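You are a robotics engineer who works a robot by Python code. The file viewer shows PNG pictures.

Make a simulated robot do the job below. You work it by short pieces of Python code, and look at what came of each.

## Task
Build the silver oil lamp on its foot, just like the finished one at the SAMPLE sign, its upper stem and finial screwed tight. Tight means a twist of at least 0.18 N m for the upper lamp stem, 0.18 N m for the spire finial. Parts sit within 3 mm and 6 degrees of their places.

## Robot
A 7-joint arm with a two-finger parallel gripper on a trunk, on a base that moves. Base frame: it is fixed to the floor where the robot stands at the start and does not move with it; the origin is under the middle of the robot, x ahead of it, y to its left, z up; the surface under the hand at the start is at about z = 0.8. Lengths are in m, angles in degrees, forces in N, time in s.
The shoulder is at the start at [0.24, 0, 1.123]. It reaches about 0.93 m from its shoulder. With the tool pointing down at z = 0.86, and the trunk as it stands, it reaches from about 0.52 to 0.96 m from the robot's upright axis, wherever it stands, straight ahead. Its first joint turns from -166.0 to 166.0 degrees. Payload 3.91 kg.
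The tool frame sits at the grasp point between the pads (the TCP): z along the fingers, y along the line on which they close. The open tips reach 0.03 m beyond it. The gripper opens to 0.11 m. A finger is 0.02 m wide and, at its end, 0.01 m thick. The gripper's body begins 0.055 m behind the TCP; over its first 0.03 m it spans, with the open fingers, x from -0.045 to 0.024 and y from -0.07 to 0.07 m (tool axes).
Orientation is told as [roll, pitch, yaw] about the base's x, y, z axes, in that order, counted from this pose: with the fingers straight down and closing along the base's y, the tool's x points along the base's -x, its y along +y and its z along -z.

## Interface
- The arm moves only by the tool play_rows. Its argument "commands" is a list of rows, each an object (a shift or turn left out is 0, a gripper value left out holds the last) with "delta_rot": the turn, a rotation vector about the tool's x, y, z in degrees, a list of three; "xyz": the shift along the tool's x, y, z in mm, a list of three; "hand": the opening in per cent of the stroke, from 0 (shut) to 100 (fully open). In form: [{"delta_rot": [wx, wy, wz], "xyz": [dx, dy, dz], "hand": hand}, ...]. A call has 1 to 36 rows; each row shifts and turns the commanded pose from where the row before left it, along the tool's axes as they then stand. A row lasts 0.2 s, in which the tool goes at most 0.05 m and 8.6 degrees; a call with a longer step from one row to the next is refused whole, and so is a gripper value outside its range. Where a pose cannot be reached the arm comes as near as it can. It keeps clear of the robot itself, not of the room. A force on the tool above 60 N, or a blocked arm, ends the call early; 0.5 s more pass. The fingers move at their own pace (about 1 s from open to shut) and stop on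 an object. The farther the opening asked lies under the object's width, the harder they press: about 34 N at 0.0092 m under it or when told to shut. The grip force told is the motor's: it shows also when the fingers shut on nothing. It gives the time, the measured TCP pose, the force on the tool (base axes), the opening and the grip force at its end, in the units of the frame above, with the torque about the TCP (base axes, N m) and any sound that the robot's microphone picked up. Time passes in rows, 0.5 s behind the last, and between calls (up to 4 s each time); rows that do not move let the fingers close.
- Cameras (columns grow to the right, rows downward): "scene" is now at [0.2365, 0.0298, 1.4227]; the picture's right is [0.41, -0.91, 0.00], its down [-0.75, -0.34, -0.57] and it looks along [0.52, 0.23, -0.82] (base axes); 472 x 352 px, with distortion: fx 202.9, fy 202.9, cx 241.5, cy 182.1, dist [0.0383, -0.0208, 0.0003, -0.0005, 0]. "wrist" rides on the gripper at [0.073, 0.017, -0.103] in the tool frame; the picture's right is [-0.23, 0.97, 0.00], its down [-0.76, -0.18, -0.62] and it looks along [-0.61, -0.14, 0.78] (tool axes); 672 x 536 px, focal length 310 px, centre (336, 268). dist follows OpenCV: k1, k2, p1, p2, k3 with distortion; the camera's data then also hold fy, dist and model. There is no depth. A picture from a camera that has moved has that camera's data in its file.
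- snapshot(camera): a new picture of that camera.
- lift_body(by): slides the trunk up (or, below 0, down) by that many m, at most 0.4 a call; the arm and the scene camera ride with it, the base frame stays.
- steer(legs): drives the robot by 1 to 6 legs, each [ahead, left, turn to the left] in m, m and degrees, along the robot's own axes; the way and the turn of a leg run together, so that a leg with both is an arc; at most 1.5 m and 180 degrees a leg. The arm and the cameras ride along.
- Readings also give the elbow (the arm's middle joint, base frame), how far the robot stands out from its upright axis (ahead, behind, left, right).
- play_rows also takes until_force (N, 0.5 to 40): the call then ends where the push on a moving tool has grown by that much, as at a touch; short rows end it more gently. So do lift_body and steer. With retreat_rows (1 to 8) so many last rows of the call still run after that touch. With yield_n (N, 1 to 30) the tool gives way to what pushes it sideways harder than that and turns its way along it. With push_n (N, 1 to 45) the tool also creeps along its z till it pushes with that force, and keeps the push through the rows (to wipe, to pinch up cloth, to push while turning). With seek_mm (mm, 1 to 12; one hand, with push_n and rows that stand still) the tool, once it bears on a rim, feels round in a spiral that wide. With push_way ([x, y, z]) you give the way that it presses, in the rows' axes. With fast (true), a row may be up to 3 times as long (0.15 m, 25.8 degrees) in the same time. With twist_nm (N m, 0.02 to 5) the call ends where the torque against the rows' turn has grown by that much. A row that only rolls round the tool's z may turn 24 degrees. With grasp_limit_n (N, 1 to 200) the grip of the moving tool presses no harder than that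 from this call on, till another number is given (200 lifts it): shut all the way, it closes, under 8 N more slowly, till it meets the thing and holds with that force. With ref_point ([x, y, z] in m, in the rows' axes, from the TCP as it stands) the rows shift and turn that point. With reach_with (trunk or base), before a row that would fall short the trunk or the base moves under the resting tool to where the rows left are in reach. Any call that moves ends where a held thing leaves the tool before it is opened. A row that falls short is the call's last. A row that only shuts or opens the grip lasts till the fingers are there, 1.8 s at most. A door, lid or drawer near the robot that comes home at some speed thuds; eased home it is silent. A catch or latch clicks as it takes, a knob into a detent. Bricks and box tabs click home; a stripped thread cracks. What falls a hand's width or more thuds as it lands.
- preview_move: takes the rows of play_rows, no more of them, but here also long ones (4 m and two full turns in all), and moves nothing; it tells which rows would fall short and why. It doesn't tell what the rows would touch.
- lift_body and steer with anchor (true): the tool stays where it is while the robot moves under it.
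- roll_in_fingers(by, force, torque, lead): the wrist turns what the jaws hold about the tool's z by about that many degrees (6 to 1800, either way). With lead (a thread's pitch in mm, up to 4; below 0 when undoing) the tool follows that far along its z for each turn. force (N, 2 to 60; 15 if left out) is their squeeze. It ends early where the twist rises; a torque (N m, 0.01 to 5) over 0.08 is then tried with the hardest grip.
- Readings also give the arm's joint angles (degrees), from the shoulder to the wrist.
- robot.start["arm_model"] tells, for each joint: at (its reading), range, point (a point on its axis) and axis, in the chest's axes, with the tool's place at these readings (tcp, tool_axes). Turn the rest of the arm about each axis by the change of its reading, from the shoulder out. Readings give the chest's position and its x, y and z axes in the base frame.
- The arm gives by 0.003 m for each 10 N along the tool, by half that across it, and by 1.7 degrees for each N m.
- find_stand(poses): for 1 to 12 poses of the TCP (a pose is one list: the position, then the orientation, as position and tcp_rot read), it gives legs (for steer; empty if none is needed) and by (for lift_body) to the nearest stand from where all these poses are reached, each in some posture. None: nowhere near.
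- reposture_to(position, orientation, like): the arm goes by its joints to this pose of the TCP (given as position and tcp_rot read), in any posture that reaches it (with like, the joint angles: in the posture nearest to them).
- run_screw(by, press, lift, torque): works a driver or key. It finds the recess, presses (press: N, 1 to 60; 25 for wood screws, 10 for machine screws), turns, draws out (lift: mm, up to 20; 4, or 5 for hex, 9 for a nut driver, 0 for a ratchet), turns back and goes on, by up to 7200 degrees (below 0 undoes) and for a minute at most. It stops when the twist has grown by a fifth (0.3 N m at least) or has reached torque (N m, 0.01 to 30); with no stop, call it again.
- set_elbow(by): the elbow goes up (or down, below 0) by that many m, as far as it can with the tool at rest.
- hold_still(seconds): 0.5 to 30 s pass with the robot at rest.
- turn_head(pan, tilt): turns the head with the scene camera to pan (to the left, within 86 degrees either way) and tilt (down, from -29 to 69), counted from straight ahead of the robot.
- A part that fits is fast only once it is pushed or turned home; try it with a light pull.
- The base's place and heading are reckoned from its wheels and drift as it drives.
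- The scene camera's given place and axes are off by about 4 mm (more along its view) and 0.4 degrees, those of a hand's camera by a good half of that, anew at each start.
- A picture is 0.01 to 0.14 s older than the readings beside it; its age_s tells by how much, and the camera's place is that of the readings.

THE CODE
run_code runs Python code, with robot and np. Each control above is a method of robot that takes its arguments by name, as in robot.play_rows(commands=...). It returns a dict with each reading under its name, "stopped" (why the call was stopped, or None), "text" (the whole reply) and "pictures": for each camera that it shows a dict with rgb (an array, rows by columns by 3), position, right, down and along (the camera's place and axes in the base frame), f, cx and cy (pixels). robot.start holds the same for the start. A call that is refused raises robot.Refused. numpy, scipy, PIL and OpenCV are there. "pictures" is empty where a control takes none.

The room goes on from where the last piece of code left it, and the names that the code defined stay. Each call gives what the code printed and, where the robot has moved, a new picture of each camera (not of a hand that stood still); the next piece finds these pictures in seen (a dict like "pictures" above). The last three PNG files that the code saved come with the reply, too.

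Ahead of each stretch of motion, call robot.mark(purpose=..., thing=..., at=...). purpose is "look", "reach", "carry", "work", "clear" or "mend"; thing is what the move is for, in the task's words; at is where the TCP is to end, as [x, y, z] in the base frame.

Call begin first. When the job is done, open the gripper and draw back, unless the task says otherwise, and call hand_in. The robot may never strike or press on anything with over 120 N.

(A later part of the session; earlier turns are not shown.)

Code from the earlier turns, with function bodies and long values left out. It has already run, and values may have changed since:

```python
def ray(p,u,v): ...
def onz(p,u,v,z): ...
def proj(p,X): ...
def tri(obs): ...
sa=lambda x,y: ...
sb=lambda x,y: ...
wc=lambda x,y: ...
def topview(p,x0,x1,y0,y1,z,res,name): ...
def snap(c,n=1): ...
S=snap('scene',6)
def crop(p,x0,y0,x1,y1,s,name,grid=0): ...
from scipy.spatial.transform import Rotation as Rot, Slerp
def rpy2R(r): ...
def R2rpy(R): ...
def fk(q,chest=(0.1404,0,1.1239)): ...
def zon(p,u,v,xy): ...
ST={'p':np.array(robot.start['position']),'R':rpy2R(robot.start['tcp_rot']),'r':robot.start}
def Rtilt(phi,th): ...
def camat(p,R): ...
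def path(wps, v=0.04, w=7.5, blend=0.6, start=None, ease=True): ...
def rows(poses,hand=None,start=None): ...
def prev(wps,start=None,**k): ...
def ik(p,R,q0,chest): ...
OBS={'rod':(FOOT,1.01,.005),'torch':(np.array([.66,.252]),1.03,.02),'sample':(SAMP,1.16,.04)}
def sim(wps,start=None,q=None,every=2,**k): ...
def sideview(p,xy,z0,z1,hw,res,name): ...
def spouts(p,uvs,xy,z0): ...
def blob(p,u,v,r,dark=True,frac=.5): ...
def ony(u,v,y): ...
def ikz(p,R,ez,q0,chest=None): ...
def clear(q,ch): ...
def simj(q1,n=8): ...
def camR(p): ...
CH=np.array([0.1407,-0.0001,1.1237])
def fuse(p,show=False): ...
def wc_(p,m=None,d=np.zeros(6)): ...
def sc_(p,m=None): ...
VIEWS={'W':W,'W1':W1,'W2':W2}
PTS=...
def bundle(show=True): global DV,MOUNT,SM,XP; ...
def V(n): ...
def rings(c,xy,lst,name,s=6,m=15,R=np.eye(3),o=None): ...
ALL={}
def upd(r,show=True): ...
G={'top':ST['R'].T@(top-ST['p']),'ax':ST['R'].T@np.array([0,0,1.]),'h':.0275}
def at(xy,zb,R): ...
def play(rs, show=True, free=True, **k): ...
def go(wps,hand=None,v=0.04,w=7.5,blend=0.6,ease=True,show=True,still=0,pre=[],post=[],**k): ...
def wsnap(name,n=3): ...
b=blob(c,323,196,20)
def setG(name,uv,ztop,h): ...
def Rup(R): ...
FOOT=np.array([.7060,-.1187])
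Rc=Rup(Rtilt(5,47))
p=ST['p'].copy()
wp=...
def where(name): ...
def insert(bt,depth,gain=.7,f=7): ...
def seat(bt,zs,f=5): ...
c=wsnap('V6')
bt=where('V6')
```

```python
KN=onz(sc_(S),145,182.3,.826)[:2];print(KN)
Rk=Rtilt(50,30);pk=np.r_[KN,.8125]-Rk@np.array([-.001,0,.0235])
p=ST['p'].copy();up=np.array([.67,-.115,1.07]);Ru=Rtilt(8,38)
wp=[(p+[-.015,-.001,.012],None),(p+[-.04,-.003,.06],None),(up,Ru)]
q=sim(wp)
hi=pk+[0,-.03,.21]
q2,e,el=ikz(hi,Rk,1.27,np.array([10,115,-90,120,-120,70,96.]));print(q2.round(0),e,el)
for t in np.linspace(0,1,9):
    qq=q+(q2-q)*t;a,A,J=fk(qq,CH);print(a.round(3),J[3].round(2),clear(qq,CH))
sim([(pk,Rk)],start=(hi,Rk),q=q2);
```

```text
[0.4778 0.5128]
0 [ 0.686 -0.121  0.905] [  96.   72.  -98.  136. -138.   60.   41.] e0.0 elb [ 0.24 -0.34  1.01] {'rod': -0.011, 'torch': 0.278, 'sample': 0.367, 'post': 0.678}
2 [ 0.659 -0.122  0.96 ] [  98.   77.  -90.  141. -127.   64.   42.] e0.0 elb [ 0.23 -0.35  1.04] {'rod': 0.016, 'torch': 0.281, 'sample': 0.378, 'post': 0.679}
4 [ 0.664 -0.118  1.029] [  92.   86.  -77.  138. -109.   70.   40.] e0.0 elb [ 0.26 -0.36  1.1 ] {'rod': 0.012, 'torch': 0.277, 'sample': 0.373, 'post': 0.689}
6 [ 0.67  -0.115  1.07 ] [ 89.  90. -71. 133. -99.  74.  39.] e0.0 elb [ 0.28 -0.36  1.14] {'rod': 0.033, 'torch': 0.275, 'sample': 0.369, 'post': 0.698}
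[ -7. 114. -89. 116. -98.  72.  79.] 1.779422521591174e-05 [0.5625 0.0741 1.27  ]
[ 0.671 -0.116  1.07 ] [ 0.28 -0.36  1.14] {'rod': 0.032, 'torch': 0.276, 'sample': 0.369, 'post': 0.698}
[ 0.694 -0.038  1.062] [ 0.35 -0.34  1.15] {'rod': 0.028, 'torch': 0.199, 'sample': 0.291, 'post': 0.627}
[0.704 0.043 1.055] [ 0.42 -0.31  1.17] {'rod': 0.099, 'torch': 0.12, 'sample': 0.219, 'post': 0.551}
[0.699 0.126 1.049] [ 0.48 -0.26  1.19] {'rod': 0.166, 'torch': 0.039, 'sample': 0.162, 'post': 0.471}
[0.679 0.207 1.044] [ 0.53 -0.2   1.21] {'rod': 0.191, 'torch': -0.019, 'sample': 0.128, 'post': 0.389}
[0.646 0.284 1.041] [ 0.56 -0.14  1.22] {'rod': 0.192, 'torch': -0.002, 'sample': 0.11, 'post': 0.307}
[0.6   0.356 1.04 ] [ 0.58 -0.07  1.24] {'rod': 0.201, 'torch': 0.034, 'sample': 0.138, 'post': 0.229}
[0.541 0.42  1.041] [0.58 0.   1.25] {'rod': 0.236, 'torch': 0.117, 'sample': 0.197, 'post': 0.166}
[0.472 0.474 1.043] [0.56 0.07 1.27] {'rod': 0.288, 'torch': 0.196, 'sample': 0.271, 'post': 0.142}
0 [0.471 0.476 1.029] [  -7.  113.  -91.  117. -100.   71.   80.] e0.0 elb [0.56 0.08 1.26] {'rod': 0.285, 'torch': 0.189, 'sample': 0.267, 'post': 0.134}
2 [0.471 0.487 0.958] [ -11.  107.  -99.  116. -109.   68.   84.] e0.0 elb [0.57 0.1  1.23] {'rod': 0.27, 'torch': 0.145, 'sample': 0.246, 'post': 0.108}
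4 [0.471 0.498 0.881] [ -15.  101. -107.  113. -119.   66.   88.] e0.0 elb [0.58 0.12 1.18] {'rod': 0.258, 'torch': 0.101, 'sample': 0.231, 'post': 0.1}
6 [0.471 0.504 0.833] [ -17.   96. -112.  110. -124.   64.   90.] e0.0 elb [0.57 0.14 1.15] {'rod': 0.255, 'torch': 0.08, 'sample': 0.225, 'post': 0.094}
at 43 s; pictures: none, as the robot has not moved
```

```python
def repost(p,R,ez,show=True,check=.02):
    q0=np.array(ST['r']['joint angles']);q2,e,el=ikz(np.array(p),R,ez,q0);assert e<.5,(e,q2)
    m={}
    for t in np.linspace(0.15,1,9):
        for k,v in clear(q0+(q2-q0)*t,CH).items():m[k]=min(m.get(k,9),v)
    print('to',q2.round(0),el.round(2),m);assert min(m.values())>check
    r=upd(robot.reposture_to(position=list(map(float,p)),orientation=R2rpy(R).tolist(),like=q2.tolist()),show)
    if np.linalg.norm(ST['p']-p)<.004:ST['p']=.5*(ST['p']+p);ST['R']=Rot.from_matrix([R,ST['R']]).mean().as_matrix()
    return r
robot.mark(purpose='clear',thing='vase-shaped lower stem',at=up.tolist())
r=play([{'hand':50}],show=False)
r=go(wp,hand=55,show=False)
robot.mark(purpose='reach',thing='ribbed knop',at=pk.tolist())
r=repost([.65,.11,1.12],Rtilt(22,36),1.27)
prek=pk+[-.015,-.018,.075]
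wp=[(np.array([.55,.33,1.10]),Rtilt(38,32)),(prek,Rk)]
sim(wp+[(pk,Rk)]);prev(wp+[(pk,Rk)]);
```

```text
to [ 62. 112. -68. 134. -90.  69.  60.] [ 0.42 -0.28  1.27] {'rod': 0.039, 'torch': 0.08, 'sample': 0.204, 'post': 0.489}
time_s: 46.9
position: [0.6497, 0.109, 1.1194]
tcp_rot: [0.1, 35.8, -157.8]
wrist_force: [0.4, 0.2, 0.2]
ft_torque: [-0.01, 0.01, 0.0]
finger_gap: 0.0607
grip_force: 0.1
joint angles: [62.5, 111.8, -67.7, 134.1, -89.6, 69.5, 59.5]
elbow: [0.42, -0.2798, 1.2671]
chest position: [0.14, -0.0009, 1.1231]
0 [0.644 0.122 1.119] [ 61. 113. -68. 134. -89.  70.  61.] e0.0 elb [ 0.43 -0.27  1.27] {'rod': 0.196, 'torch': 0.073, 'sample': 0.202, 'post': 0.477}
2 [0.615 0.187 1.113] [ 51. 116. -69. 135. -89.  69.  67.] e0.0 elb [ 0.47 -0.23  1.29] {'rod': 0.259, 'torch': 0.059, 'sample': 0.202, 'post': 0.409}
4 [0.584 0.256 1.107] [ 38. 120. -72. 133. -89.  69.  72.] e0.0 elb [ 0.5  -0.16  1.31] {'rod': 0.295, 'torch': 0.049, 'sample': 0.191, 'post': 0.34}
6 [0.553 0.322 1.097] [ 25. 122. -77. 129. -89.  69.  76.] e0.0 elb [ 0.53 -0.1   1.32] {'rod': 0.293, 'torch': 0.053, 'sample': 0.191, 'post': 0.275}
8 [0.525 0.371 1.05 ] [ 13. 120. -86. 128. -96.  67.  82.] e0.0 elb [ 0.55 -0.04  1.31] {'rod': 0.28, 'torch': 0.087, 'sample': 0.21, 'post': 0.212}
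10 [0.498 0.416 0.995] [   1.  116.  -96.  126. -104.   66.   88.] e0.0 elb [0.57 0.03 1.28] {'rod': 0.27, 'torch': 0.136, 'sample': 0.239, 'post': 0.16}
12 [0.472 0.46  0.94 ] [  -9.  110. -103.  121. -111.   66.   90.] e0.0 elb [0.57 0.09 1.24] {'rod': 0.272, 'torch': 0.149, 'sample': 0.256, 'post': 0.128}
14 [0.462 0.494 0.878] [ -16.  104. -110.  114. -118.   64.   92.] e0.0 elb [0.57 0.13 1.2 ] {'rod': 0.274, 'torch': 0.112, 'sample': 0.234, 'post': 0.108}
16 [0.471 0.504 0.833] [ -19.   99. -114.  110. -123.   61.   92.] e0.0 elb [0.57 0.14 1.17] {'rod': 0.269, 'torch': 0.089, 'sample': 0.226, 'post': 0.094}
17 every row is in reach
at 47 s; pictures: scene, wrist
```

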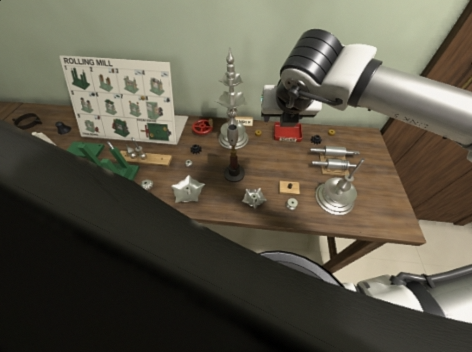

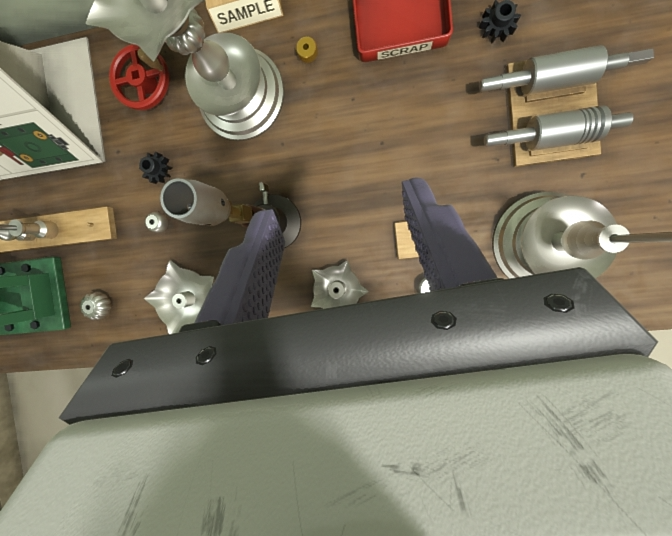

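```python
c=wsnap('K0',4);VIEWS['K0']=ALL['K0']
crop(c,60,250,230,345,7,'a.png',10);crop(c,295,245,385,325,10,'b.png',10);crop(c,80,0,300,145,5,'c.png',10)
print(blob(c,86,305,4),blob(c,178,300,5),blob(c,337,290,5),blob(S,145,182.3,2),blob(S,186.8,187.5,2),blob(S,253.7,196,2))
PTS['knop']=[('K0',*blob(c,86,305,4)[:2],.4),('S',*blob(S,145,182.3,2)[:2],.3)]
PTS['big']=[('K0',*blob(c,178,300,5)[:2],.4),('S',*blob(S,186.8,187.5,2)[:2],.3)]
PTS['small']=[('K0',*blob(c,337,290,5)[:2],.4),('S',*blob(S,253.7,196,2)[:2],.3),('V6',*blob(wc_(ALL['V6']),16,447,10)[:2],.5)];VIEWS['V6']=ALL['V6']
PTS['bead'].append(('K0',*blob(c,151,222,4)[:2],.4));PTS['torch']=[('K0',176.5,194,1),('S',232,126.7,.5)]
bundle()
```

```text
K0 [0.6502 0.1093 1.1197] [   0.1    35.87 -157.85]
(87.37891006469727, 306.9715495109558, 4.902265548706055, 5.415755748748779) (178.36604595184326, 300.59119510650635, 4.589798450469971, 5.058468818664551) (335.61368131637573, 289.9382004737854, 5.309998512268066, 5.6479010581970215) (145.0746386051178, 182.3464856147766, 1.7467224597930908, 2.2237510681152344) (186.84081411361694, 187.66128134727478, 1.936245322227478, 2.0922014713287354) (253.80213165283203, 195.8963966369629, 1.9015778303146362, 2.039168357849121)
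cost 7.167132766349305 59 mount [-1.74 -1.82 -0.46  0.14  0.01 -0.05] scene [-1.46 -1.1  -1.03 -0.05  0.22  0.07] [ 9.4902 29.3479]
{'W': array([-0.18,  0.22, -0.02,  0.03, -0.  ,  0.04]), 'W1': array([-0.24, -0.29, -0.22, -0.03,  0.03, -0.02]), 'W2': array([-0.03, -0.02,  0.28,  0.02, -0.02, -0.01]), 'W3': array([ 0.36,  0.23, -0.15, -0.02,  0.02,  0.  ]), 'W5': array([ 0.04, -0.15,  0.03, -0.01,  0.  ,  0.01]), 'W8': array([ 0.07,  0.07,  0.04, -0.  ,  0.  ,  0.  ]), 'V1': array([-0.03,  0.02,  0.07,  0.  , -0.  , -0.01]), 'V2': array([-0.13, -0.09, -0.11,  0.  ,  0.  ,  0.  ]), 'K0': array([ 0.3 , -0.01,  0.02,  0.02, -0.04, -0.02]), 'V6': array([-0.14,  0.  ,  0.06,  0.01,  0.01,  0.02])}
{'bowl': array([0.7847, 0.1084, 0.8223]), 'brass': array([0.9032, 0.2454, 0.8173]), 'tip': array([0.8355, 0.336 , 1.159 ]), 'spool': array([0.6159, 0.0109, 0.823 ]), 'rodtop': array([ 0.7057, -0.1186,  1.0107]), 'rodbase': array([ 0.7057, -0.1186,  0.8397]), 'vase': array([0.6037, 0.5382, 0.8703]), 'bead': array([0.6273, 0.4312, 0.8205]), 'stemsh': array([0.5808, 0.6107, 0.8612]), 'studtop': array([0.5822, 0.6154, 0.9112]), 'fintip': array([0.5682, 0.6483, 0.8773]), 'rack1': array([0.635 , 0.5182, 0.8115]), 'rack2': array([0.5881, 0.5034, 0.8131]), 'knop': array([0.4775, 0.5122, 0.8262]), 'big': array([0.5198, 0.3669, 0.8229]), 'small': array([0.5862, 0.1391, 0.82  ]), 'torch': array([0.6641, 0.252 , 1.0239])}
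at 47 s; pictures: a.png, b.png, c.png
```

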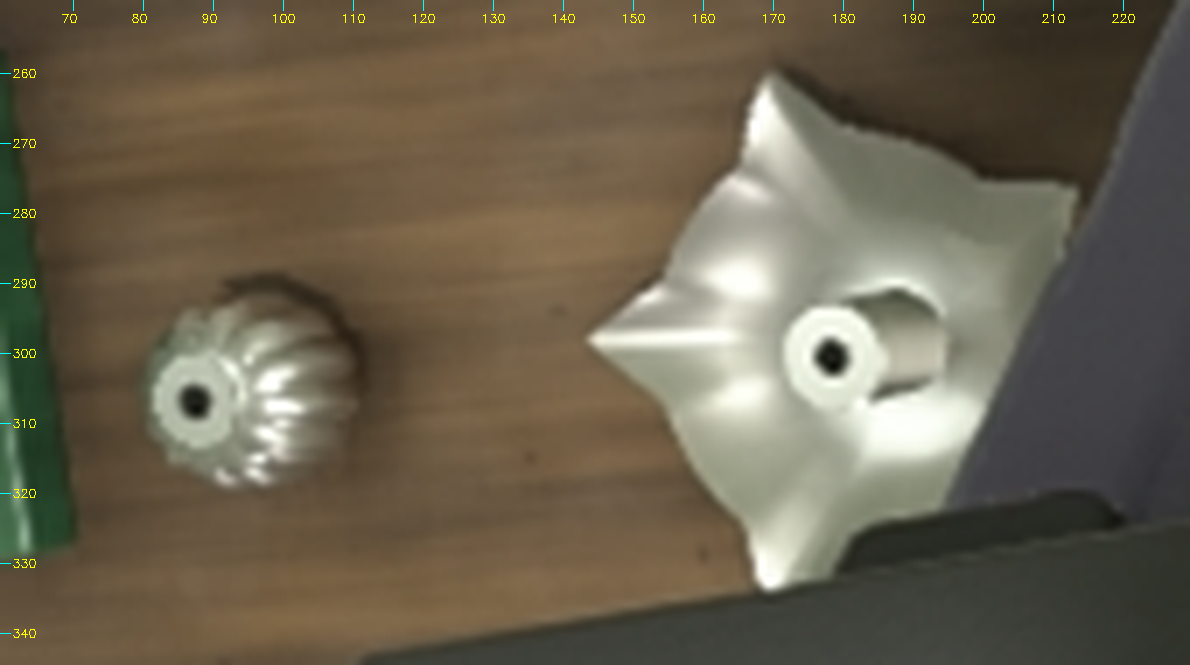

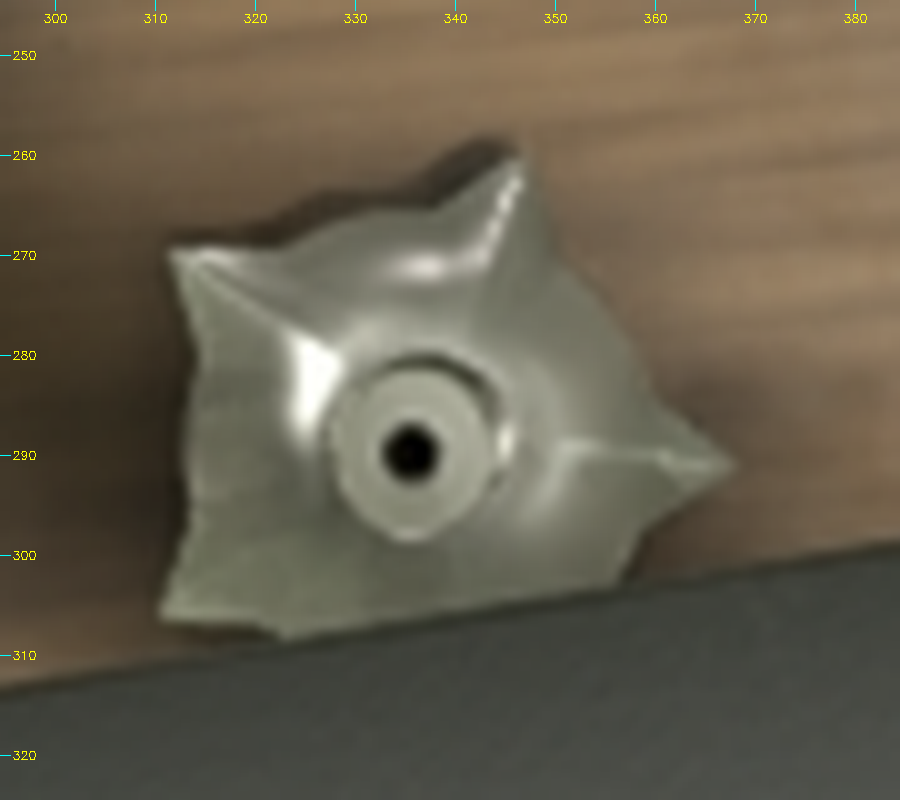

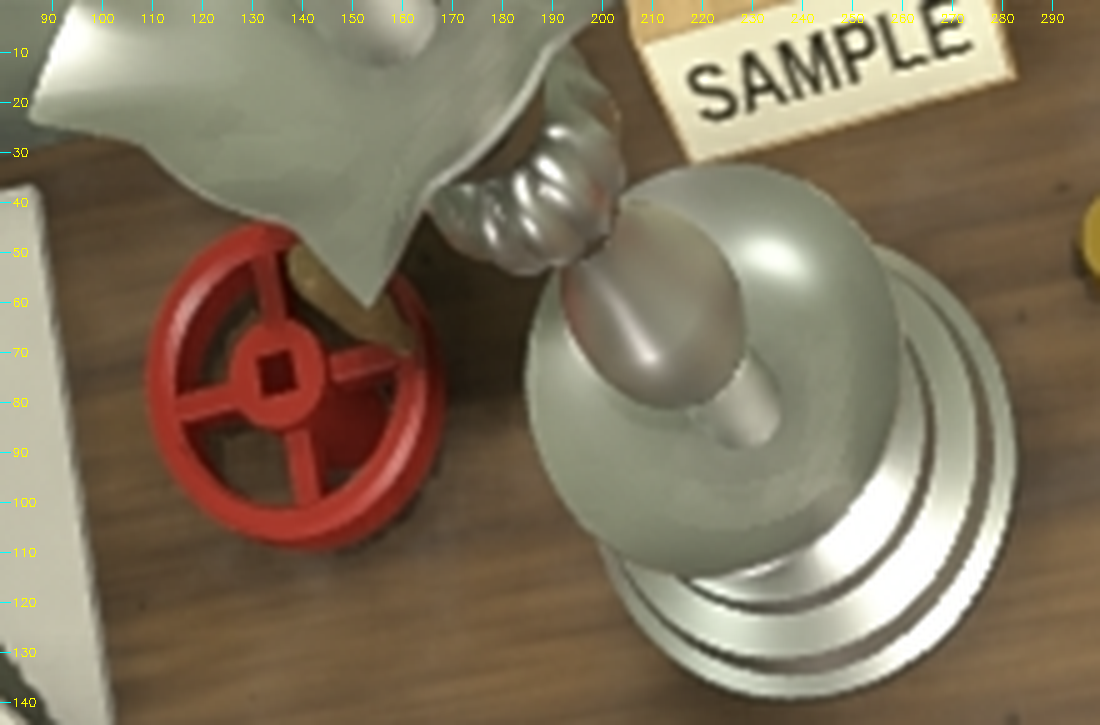

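```python
OBS['torch']=(np.array([.663,.252]),1.027,.02)
KN=XP['knop'][:2];pk=np.r_[KN,.8135]-Rk@np.array([-.001,0,.0235]);prek=pk+[-.008,-.01,.06]
wp=[(np.array([.55,.33,1.09]),Rtilt(38,32)),(prek+[0,-.01,.04],Rk),(prek,Rk)]
r=go(wp,hand=54,still=1)
c=wsnap('K1');uv=proj(c,XP['knop']);b=blob(c,*uv,12);print(uv,b)
z=XP['knop'][2];rings(c,KN,[(z,.0044),(z,.011),(z-.0135,.0225)],'a.png',s=8)
```

```text
time_s: 50.3
position: [0.4641, 0.4954, 0.8952]
tcp_rot: [0.0, 30.0, -129.9]
wrist_force: [-0.5, 0.0, 0.3]
ft_torque: [0.01, 0.01, -0.03]
finger_gap: 0.0607
grip_force: 0.0
joint angles: [-13.1, 94.7, -101.0, 114.5, -120.8, 73.2, 84.8]
elbow: [0.5823, 0.1151, 1.1451]
joints allow a turn about the tool's z of: [130.0, -270.0]
chest position: [0.1397, -0.0003, 1.1236]
meas-cmd mm [1.5 1.6 0.2] [-0.02  0.01  0.12]
K1 [0.4643 0.4954 0.8944] [   0.04   30.02 -129.87]
[343.1063 203.4804] (342.82361030578613, 204.49470615386963, 13.893182754516602, 13.961827278137207)
at 50 s; pictures: scene, wrist, a.png
```

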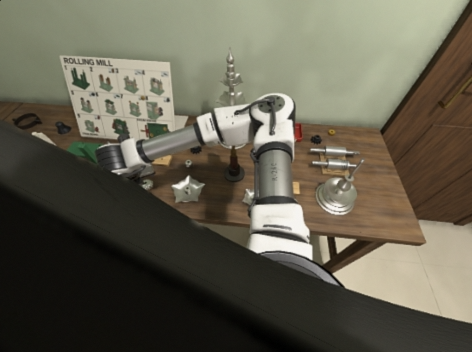

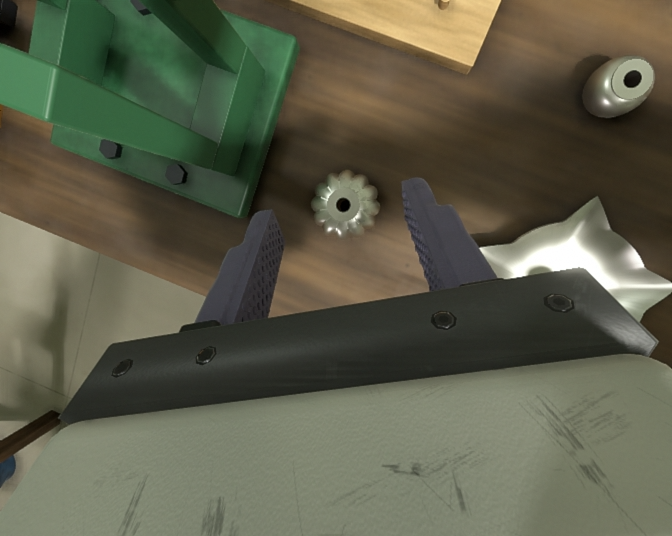

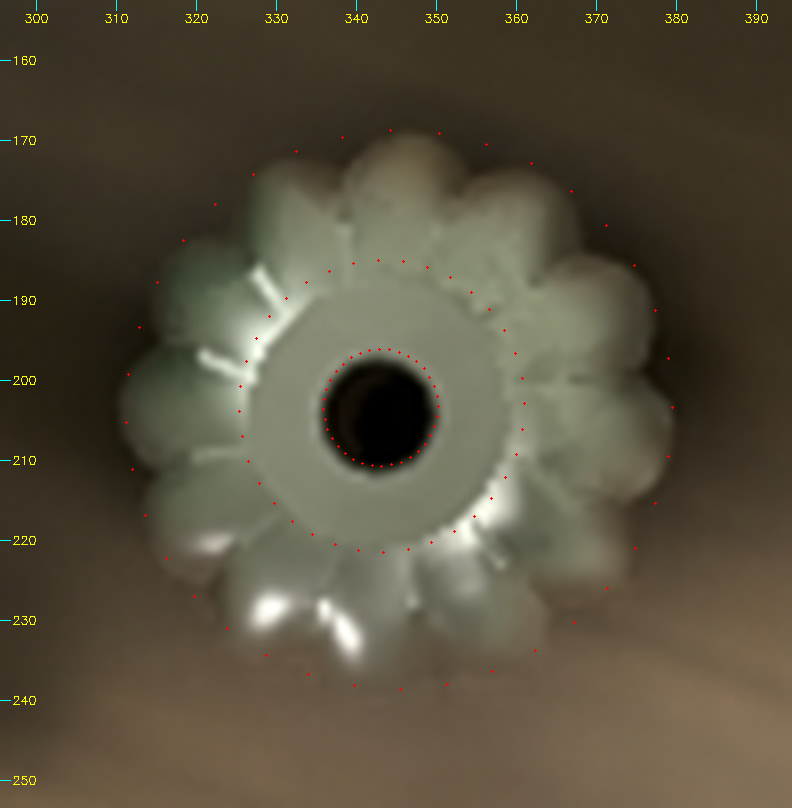

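```python
VIEWS['K1']=ALL['K1'];PTS['knop'].append(('K1',*b[:2],.3));PTS['bead'].append(('K1',*blob(c,632,78,13)[:2],.4));bundle(False);print(XP['knop'],XP['bead'],DV['K1'])
def sync(name):
    d=DV.get(name,np.zeros(6));ST['p']=.3*ST['p']+.7*(ALL[name]['p']+d[:3]/1000)
sync('K1')
KN=XP['knop'][:2];pk=np.r_[KN,.8135]-Rk@np.array([-.001,0,.0235])
r=go([(pk+[0,0,.022],Rk),(pk,Rk)],v=.018,post=[{'hand':0}])
c=wsnap('K2');uv=proj(c,XP['knop']);b=blob(c,*uv,16);print(pk,uv,b)
z=XP['knop'][2];rings(c,KN,[(z,.0044),(z,.011),(z-.0135,.0225)],'a.png',s=6,m=25)
```

```text
[0.4772 0.5119 0.8262] [0.6271 0.4311 0.8203] [ 0.285  -0.0002  0.1578 -0.0045 -0.0203  0.0034]
time_s: 52.8
position: [0.4702, 0.5038, 0.8342]
tcp_rot: [0.0, 30.0, -129.9]
wrist_force: [0.6, -1.3, 0.7]
ft_torque: [-0.04, -0.02, 0.01]
finger_gap: 0.0443
grip_force: 34.0
joint angles: [-14.8, 89.5, -106.5, 110.4, -127.5, 70.0, 85.7]
elbow: [0.5797, 0.1239, 1.1107]
joints allow a turn about the tool's z of: [130.0, -280.0]
chest position: [0.1396, -0.0003, 1.1236]
meas-cmd mm [ 0.2 -0.2  0. ] [-0.06 -0.07  0.06]
K2 [0.4708 0.5031 0.8346] [   0.15   30.05 -129.84]
[0.4702 0.5036 0.8344] [334.7708 221.6325] (336.2955799102783, 221.19855499267578, 20.05144500732422, 20.407100677490234)
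at 53 s; pictures: scene, wrist, a.png
```

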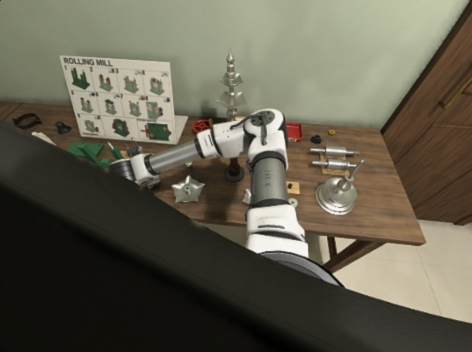

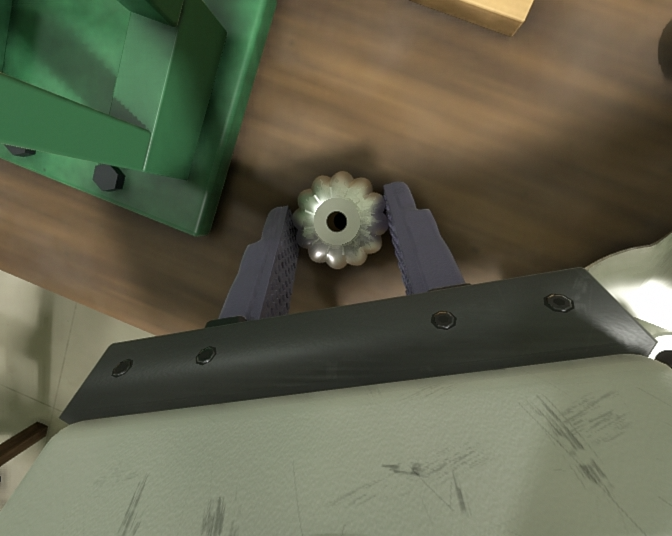

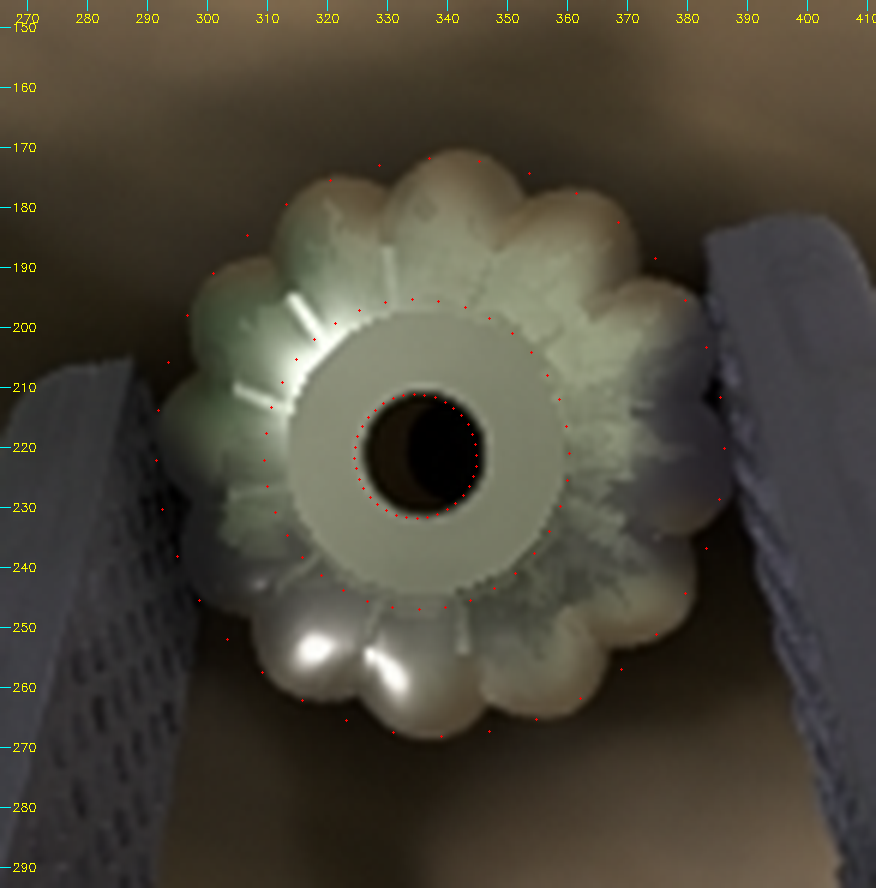

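```python
setG('K2',b,XP['knop'][2],.0267);Rc=Rup(Rtilt(5,30))
robot.mark(purpose='carry',thing='ribbed knop',at=at(FOOT,.921,Rc).tolist())
p=ST['p'].copy()
wp=[(p+[0,0,.06],None),(np.array([.50,.43,1.02]),Rtilt(44,30)),(np.array([.555,.32,1.10]),Rtilt(37,30)),(np.array([.64,.09,1.105]),Rtilt(20,30)),(at(FOOT+[0,.01],1.045,Rc),Rc),(at(FOOT,1.017,Rc),Rc)]
sim(wp,every=3)
r=go(wp,still=2)
c=wsnap('K3');bt=where('K3');crop(c,290,170,390,280,8,'a.png',10);print(proj(c,XP['rodtop']),proj(c,bt))
```

```text
{'top': array([ 0.0053, -0.0001,  0.0127]), 'ax': array([ 0.5007,  0.0022, -0.8656]), 'h': 0.0267, 'uv': (336.2955799102783, 221.19855499267578)}
0 [0.47  0.504 0.849] [ -14.   91. -105.  111. -126.   71.   85.] e0.0 elb [0.58 0.12 1.12] {'rod': 0.228, 'torch': 0.075, 'sample': 0.228, 'post': 0.095}
3 [0.484 0.47  0.951] [  -8.   99.  -95.  118. -114.   77.   83.] e0.0 elb [0.59 0.08 1.18] {'rod': 0.22, 'torch': 0.12, 'sample': 0.239, 'post': 0.113}
6 [0.513 0.403 1.039] [   5.  105.  -82.  124. -103.   82.   80.] e0.0 elb [0.59 0.01 1.22] {'rod': 0.206, 'torch': 0.121, 'sample': 0.223, 'post': 0.181}
9 [0.557 0.314 1.097] [ 21. 106. -71. 128. -95.  86.  74.] e0.0 elb [ 0.57 -0.09  1.23] {'rod': 0.196, 'torch': 0.052, 'sample': 0.191, 'post': 0.282}
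12 [0.597 0.205 1.102] [ 39. 102. -66. 134. -93.  88.  69.] e0.0 elb [ 0.53 -0.2   1.21] {'rod': 0.211, 'torch': 0.059, 'sample': 0.201, 'post': 0.386}
15 [0.638 0.095 1.104] [ 56.  96. -63. 134. -92.  89.  59.] e0.0 elb [ 0.46 -0.28  1.18] {'rod': 0.165, 'torch': 0.088, 'sample': 0.224, 'post': 0.496}
18 [ 0.669 -0.017  1.092] [ 70.  91. -64. 131. -95.  89.  49.] e0.0 elb [ 0.39 -0.33  1.14] {'rod': 0.062, 'torch': 0.181, 'sample': 0.284, 'post': 0.606}
21 [ 0.695 -0.114  1.064] [  79.   86.  -68.  126. -100.   87.   39.] e0.0 elb [ 0.34 -0.35  1.11] {'rod': 0.019, 'torch': 0.276, 'sample': 0.359, 'post': 0.698}
22 [ 0.695 -0.12   1.052] [  80.   85.  -69.  126. -101.   86.   39.] e0.0 elb [ 0.33 -0.35  1.1 ] {'rod': 0.007, 'torch': 0.281, 'sample': 0.365, 'post': 0.701}
time_s: 57.9
position: [0.6909, -0.1202, 1.0503]
tcp_rot: [0.4, 30.3, -175.1]
wrist_force: [-0.1, 1.0, 0.0]
mean force: [-0.03, 0.15, -1.15]
ft_torque: [-0.01, 0.0, 0.01]
finger_gap: 0.0443
grip_force: 34.0
joint angles: [81.4, 86.4, -70.6, 126.8, -100.8, 84.3, 39.1]
elbow: [0.3271, -0.3508, 1.1113]
joints allow a turn about the tool's z of: [140.0, -210.0]
chest position: [0.1396, -0.0003, 1.1231]
meas-cmd mm [-3.3 -0.8 -1.8] [-0.11 -0.33 -0.18]
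K3 [ 0.6919 -0.1208  1.05  ] [   0.3    30.38 -175.  ]
bottom [ 0.703  -0.1198  1.015 ] err mm [-3.  -1.1] axis [-0.006   0.0018  1.    ]
[339.9463 215.8213] [342.0515 220.5555]
at 58 s; pictures: scene, wrist, a.png
```

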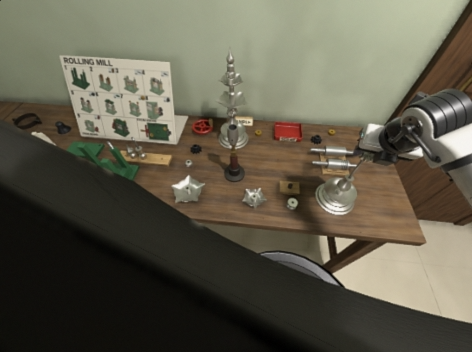

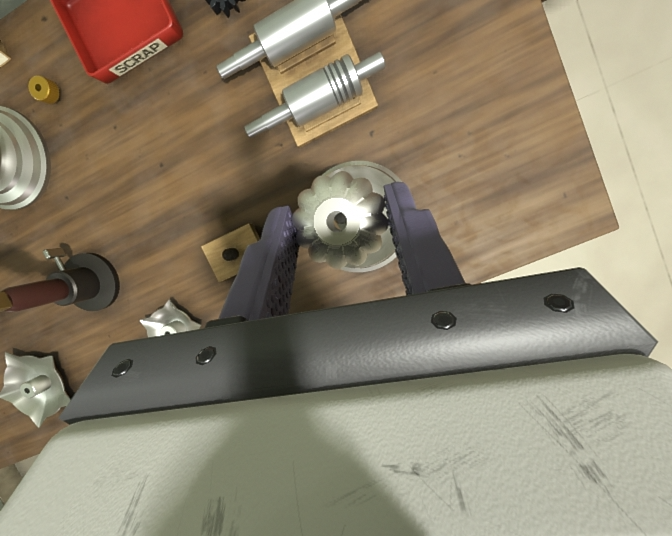

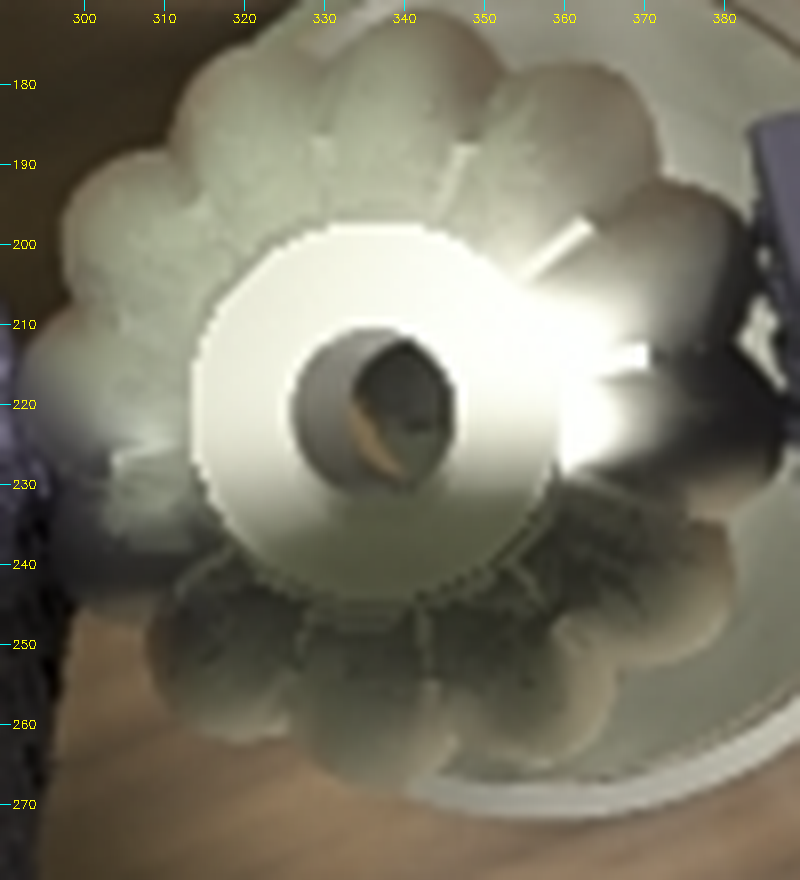

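```python
def centre(name,bt,dz=-.0015):
    r=play(rows([(ST['p']+np.r_[FOOT-bt[:2],dz],ST['R'])]),show=False)
    c=wsnap(name);bt=where(name);return c,bt
c,bt=centre('K4',bt);crop(c,310,195,365,250,10,'a.png',10)
if np.linalg.norm(bt[:2]-FOOT)<.0015:
    r=insert(bt,.025)
    c=wsnap('K5');bt=where('K5')
```

```text
K4 [ 0.6962 -0.1195  1.0496] [   0.25   30.35 -175.04]
bottom [ 0.7073 -0.1185  1.0146] err mm [1.3 0.2] axis [-0.0054  0.0011  1.    ]
time_s: 60.2
position: [0.695, -0.1191, 1.0242]
tcp_rot: [0.3, 30.3, -175.1]
wrist_force: [-0.3, 0.4, -0.6]
ft_torque: [0.02, 0.0, 0.0]
finger_gap: 0.0443
grip_force: 33.2
joint angles: [81.7, 84.6, -73.9, 127.4, -104.0, 82.7, 39.2]
elbow: [0.3269, -0.3511, 1.0978]
joints allow a turn about the tool's z of: [140.0, -210.0]
chest position: [0.1396, -0.0003, 1.1231]
meas-cmd mm [-0.7 -0.4  0. ] [-0.02 -0.09 -0.03]
K5 [ 0.6954 -0.1197  1.025 ] [   0.24   30.33 -174.98]
bottom [ 0.7065 -0.1187  0.99  ] err mm [0.5 0. ] axis [-0.005   0.0009  1.    ]
at 60 s; pictures: scene, wrist, a.png
```

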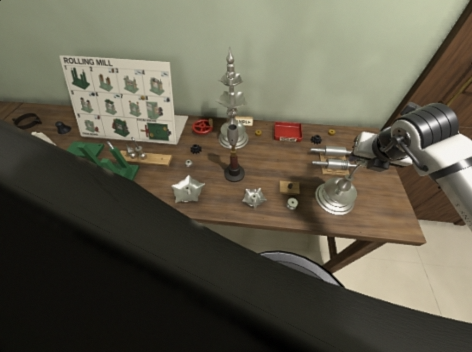

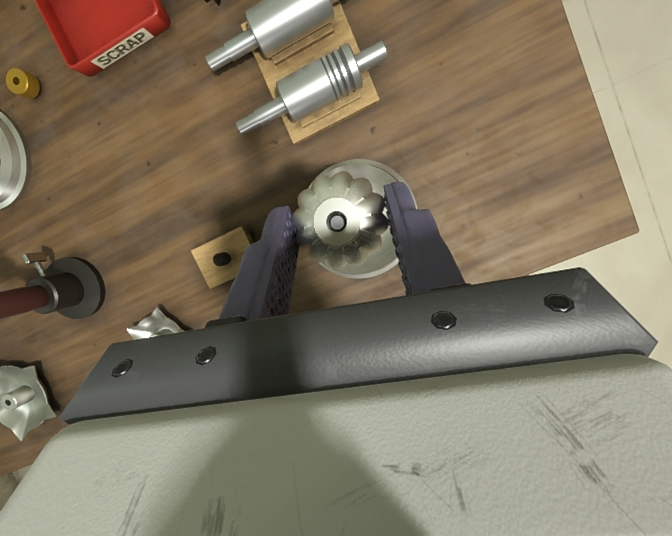

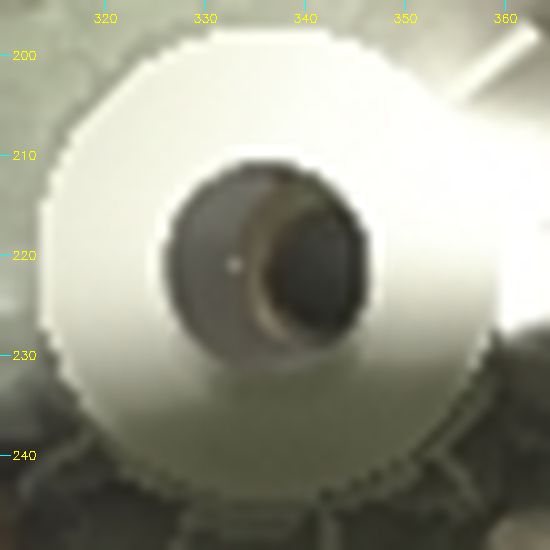

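```python
r=seat(bt,.921)
c=wsnap('K6');bt=where('K6');print('top',bt[2]+G['h'])
CORN=np.array([-.0095,0,.0295])
SP=XP['spool'][:2];Rs=Rtilt(12,25);ps=np.r_[SP,.802]-Rs@CORN-.002*np.array([1,.2,0]);pres=ps+[0,0,.06]
p=ST['p'].copy()
wp=[(p+[-.02,-.002,.012],None),(p+[-.055,-.002,.022],None),(np.array([.615,-.04,.955]),Rs),(pres+[0,0,.015],Rs),(pres,Rs)]
sim(wp+[(ps,Rs)],v=.03,every=1);prev(wp+[(ps,Rs)]);
```

```text
time_s: 63.1
position: [0.6947, -0.1197, 0.9581]
tcp_rot: [0.3, 30.3, -175.1]
wrist_force: [0.7, 0.0, 0.5]
ft_torque: [-0.04, -0.02, -0.02]
finger_gap: 0.0443
grip_force: 34.3
joint angles: [83.4, 79.0, -82.5, 128.9, -113.2, 79.1, 39.1]
elbow: [0.318, -0.3466, 1.0606]
joints allow a turn about the tool's z of: [150.0, -220.0]
chest position: [0.14, -0.0012, 1.1228]
stopped in row 4: the force on the tool changed by as much as was asked; the commanded pose now lies on the row's line, as far along as the tool got
meas-cmd mm [-0.5  0.  11.9] [ 0.   -0.05 -0.04]
STOP stopped in row 4: the force on the tool changed by as much as was asked; the commanded pose now lies on the row's line, as far along as the tool got
K6 [ 0.6952 -0.1195  0.9589] [   0.29   30.31 -174.98]
bottom [ 0.7063 -0.1185  0.9239] err mm [0.3 0.2] axis [-0.0048  0.0018  1.    ]
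top 0.9506053868425943
0 [ 0.686 -0.12   0.964] [  84.   79.  -82.  130. -112.   80.   39.] e0.0 elb [ 0.31 -0.35  1.06] {'rod': -0.007, 'torch': 0.273, 'sample': 0.368, 'post': 0.683}
1 [ 0.665 -0.121  0.973] [  87.   80.  -81.  134. -111.   81.   40.] e0.0 elb [ 0.29 -0.35  1.06] {'rod': 0.014, 'torch': 0.277, 'sample': 0.377, 'post': 0.682}
2 [ 0.643 -0.114  0.977] [  89.   80.  -80.  137. -109.   82.   41.] e0.0 elb [ 0.28 -0.36  1.07] {'rod': 0.036, 'torch': 0.274, 'sample': 0.38, 'post': 0.674}
3 [ 0.631 -0.093  0.972] [  88.   80.  -80.  140. -109.   83.   43.] e0.0 elb [ 0.29 -0.36  1.07] {'rod': 0.049, 'torch': 0.254, 'sample': 0.367, 'post': 0.653}
4 [ 0.624 -0.068  0.964] [  85.   80.  -82.  141. -109.   84.   45.] e0.0 elb [ 0.31 -0.35  1.07] {'rod': 0.047, 'torch': 0.231, 'sample': 0.351, 'post': 0.629}
5 [ 0.617 -0.043  0.954] [  82.   80.  -83.  143. -110.   85.   48.] e0.0 elb [ 0.32 -0.35  1.07] {'rod': 0.054, 'torch': 0.208, 'sample': 0.335, 'post': 0.604}
6 [ 0.613 -0.022  0.938] [  79.   79.  -86.  144. -113.   85.   51.] e0.0 elb [ 0.34 -0.34  1.06] {'rod': 0.065, 'torch': 0.188, 'sample': 0.321, 'post': 0.581}
7 [ 0.611 -0.002  0.918] [  76.   78.  -90.  144. -118.   85.   54.] e0.0 elb [ 0.36 -0.33  1.05] {'rod': 0.078, 'torch': 0.17, 'sample': 0.307, 'post': 0.56}
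8 [0.61  0.008 0.894] [  75.   76.  -95.  144. -123.   84.   56.] e0.0 elb [ 0.36 -0.33  1.03] {'rod': 0.086, 'torch': 0.16, 'sample': 0.299, 'post': 0.548}
9 [0.61  0.01  0.867] [  76.   75. -100.  143. -128.   82.   56.] e0.0 elb [ 0.36 -0.33  1.02] {'rod': 0.087, 'torch': 0.159, 'sample': 0.298, 'post': 0.546}
10 [0.61  0.01  0.843] [  76.   73. -104.  142. -132.   80.   56.] e0.0 elb [ 0.35 -0.33  1.01] {'rod': 0.087, 'torch': 0.159, 'sample': 0.298, 'post': 0.546}
11 [0.61  0.01  0.833] [  77.   73. -106.  142. -133.   80.   55.] e0.0 elb [ 0.35 -0.33  1.01] {'rod': 0.087, 'torch': 0.159, 'sample': 0.298, 'post': 0.546}
9 every row is in reach
at 63 s; pictures: scene, wrist
```

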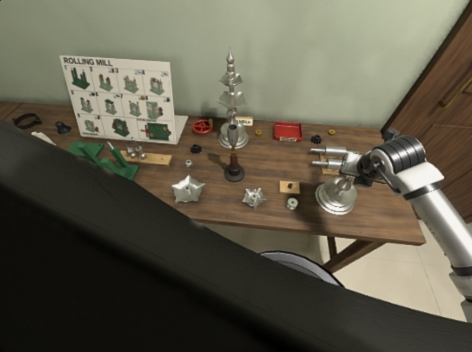

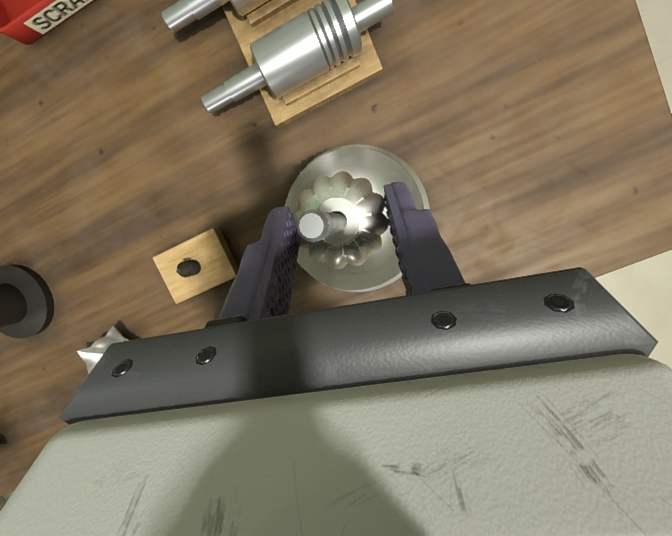

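```python
robot.mark(purpose='clear',thing='ribbed knop',at=wp[1][0].tolist())
r=play([{'hand':51}],show=False)
robot.mark(purpose='reach',thing='spool-shaped spacer',at=ps.tolist())
r=go(wp,v=.03,hand=lambda i,n:51 if i<4 else 46,still=1)
c=wsnap('P1');uv=proj(c,XP['spool']);b=blob(c,*uv,12);print(uv,b)
VIEWS['P1']=ALL['P1'];PTS['spool'].append(('P1',*b[:2],.3));bundle(False);print(XP['spool'],DV['P1'])
z=XP['spool'][2];rings(V('P1'),XP['spool'],[(z,.0044),(z,.016),(.798,.016)],'a.png',s=8)
rings(V('W'),XP['spool'],[(z,.0044),(z,.016),(.798,.016)],'b.png',s=12)
rings(sc_(S),XP['spool'],[(z,.0044),(z,.016),(.798,.016)],'c.png',s=20,m=8)
```

```text
time_s: 66.3
position: [0.6098, 0.0086, 0.8922]
tcp_rot: [-0.1, 24.8, -168.2]
wrist_force: [0.3, 0.5, 0.5]
ft_torque: [0.02, 0.0, -0.03]
finger_gap: 0.0502
grip_force: 0.2
joint angles: [75.3, 76.7, -95.1, 144.0, -122.6, 83.8, 56.4]
elbow: [0.3629, -0.3329, 1.0391]
joints allow a turn about the tool's z of: [140.0, -250.0]
chest position: [0.1401, -0.0012, 1.1228]
meas-cmd mm [ 0.5 -1.   0.1] [ 0.07  0.16 -0.17]
P1 [0.6108 0.0088 0.8931] [  -0.11   24.91 -168.21]
[345.9078 219.1542] (345.2053527832031, 220.47759437561035, 13.393274307250977, 13.559707641601562)
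[0.6154 0.0109 0.8242] [ 0.3032 -0.256  -0.0457 -0.0077 -0.0089 -0.0008]
at 66 s; pictures: scene, wrist, a.png, b.png, c.png
```

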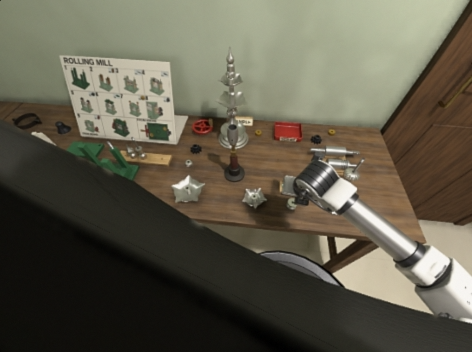

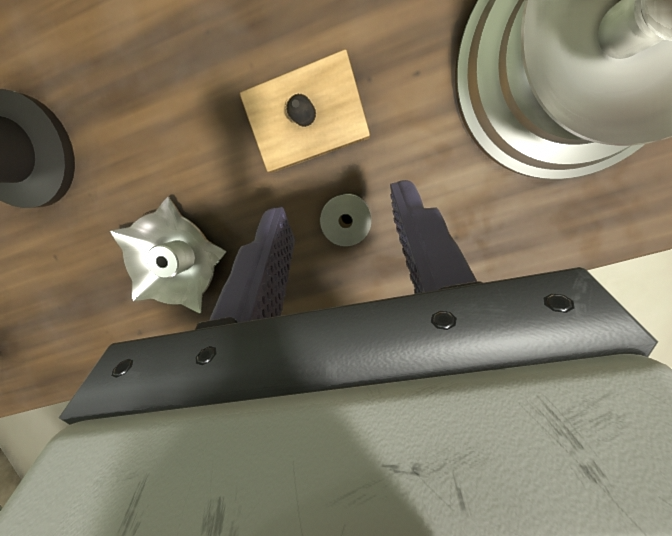

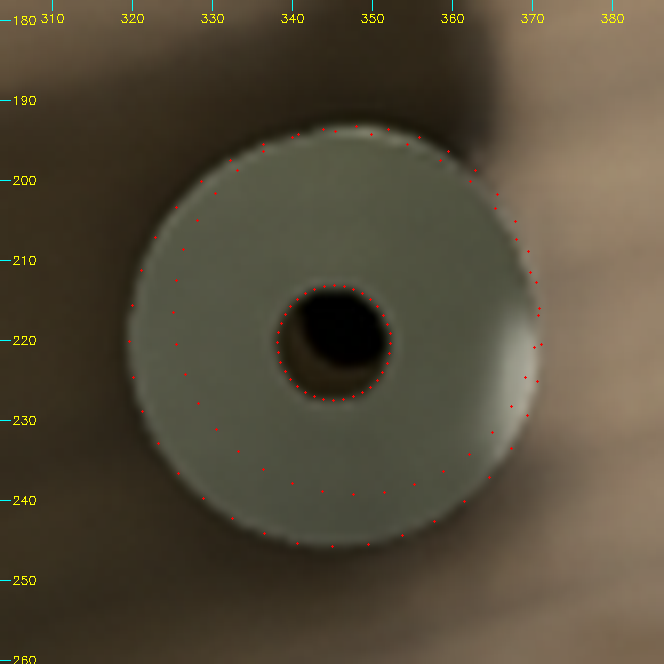

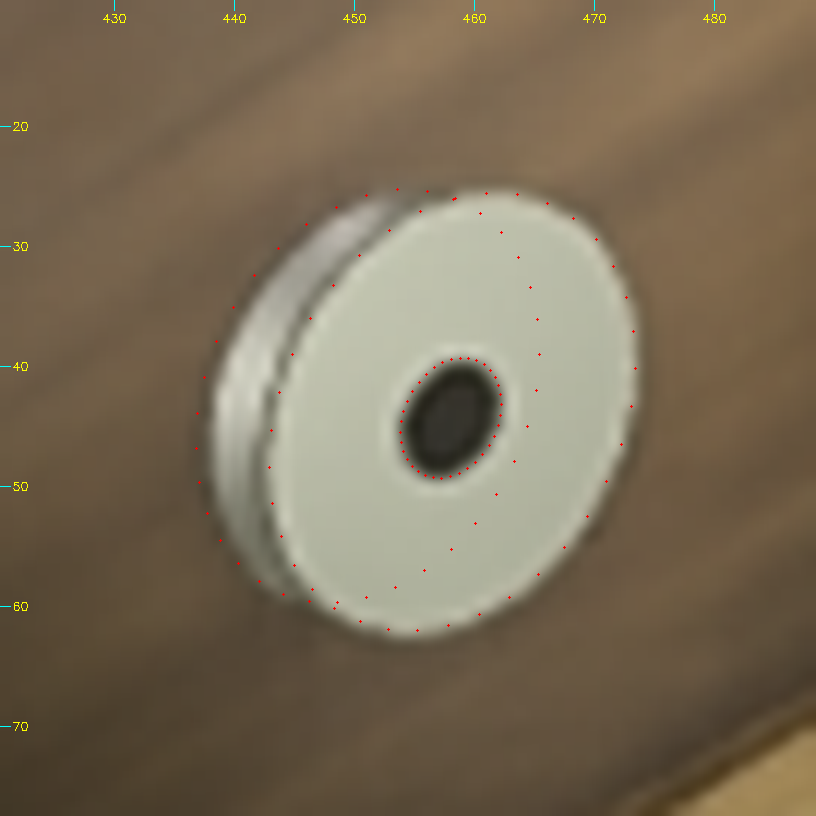

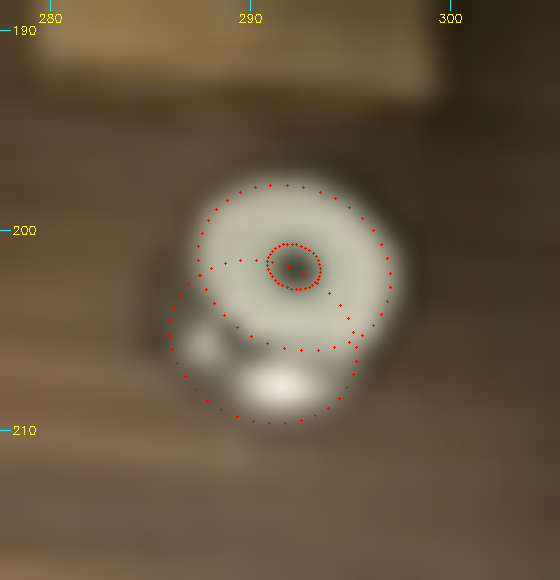

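```python
sync('P1');SP=XP['spool'][:2];ps=np.r_[SP,.8005]-Rs@CORN-.002*np.array([1,.2,0])
r=go([(ps+[0,0,.022],Rs),(ps,Rs)],v=.018,post=[{'hand':0}])
c=wsnap('P2');uv=proj(c,XP['spool']);b=blob(c,*uv,16);print(ps,uv,b)
z=XP['spool'][2];rings(c,SP,[(z,.0044),(z,.016),(.798,.016)],'a.png',s=6,m=25)
```

```text
time_s: 68.6
position: [0.6072, 0.0104, 0.8319]
tcp_rot: [-0.1, 24.9, -167.8]
wrist_force: [0.1, -0.3, 1.1]
ft_torque: [-0.01, 0.0, 0.02]
finger_gap: 0.0303
grip_force: 33.8
joint angles: [76.9, 73.2, -106.3, 141.8, -133.4, 78.9, 55.7]
elbow: [0.3481, -0.3265, 1.0102]
joints allow a turn about the tool's z of: [170.0, -270.0]
chest position: [0.1401, -0.0012, 1.1228]
meas-cmd mm [-1.7  1.1  1. ] [0.09 0.05 0.29]
P2 [0.6082 0.0107 0.8321] [  -0.1    25.   -167.74]
[0.6096 0.0097 0.8313] [340.7028 227.7601] (340.8852424621582, 234.00136375427246, 26.44994354248047, 35.49165725708008)
at 69 s; pictures: scene, wrist, a.png
```

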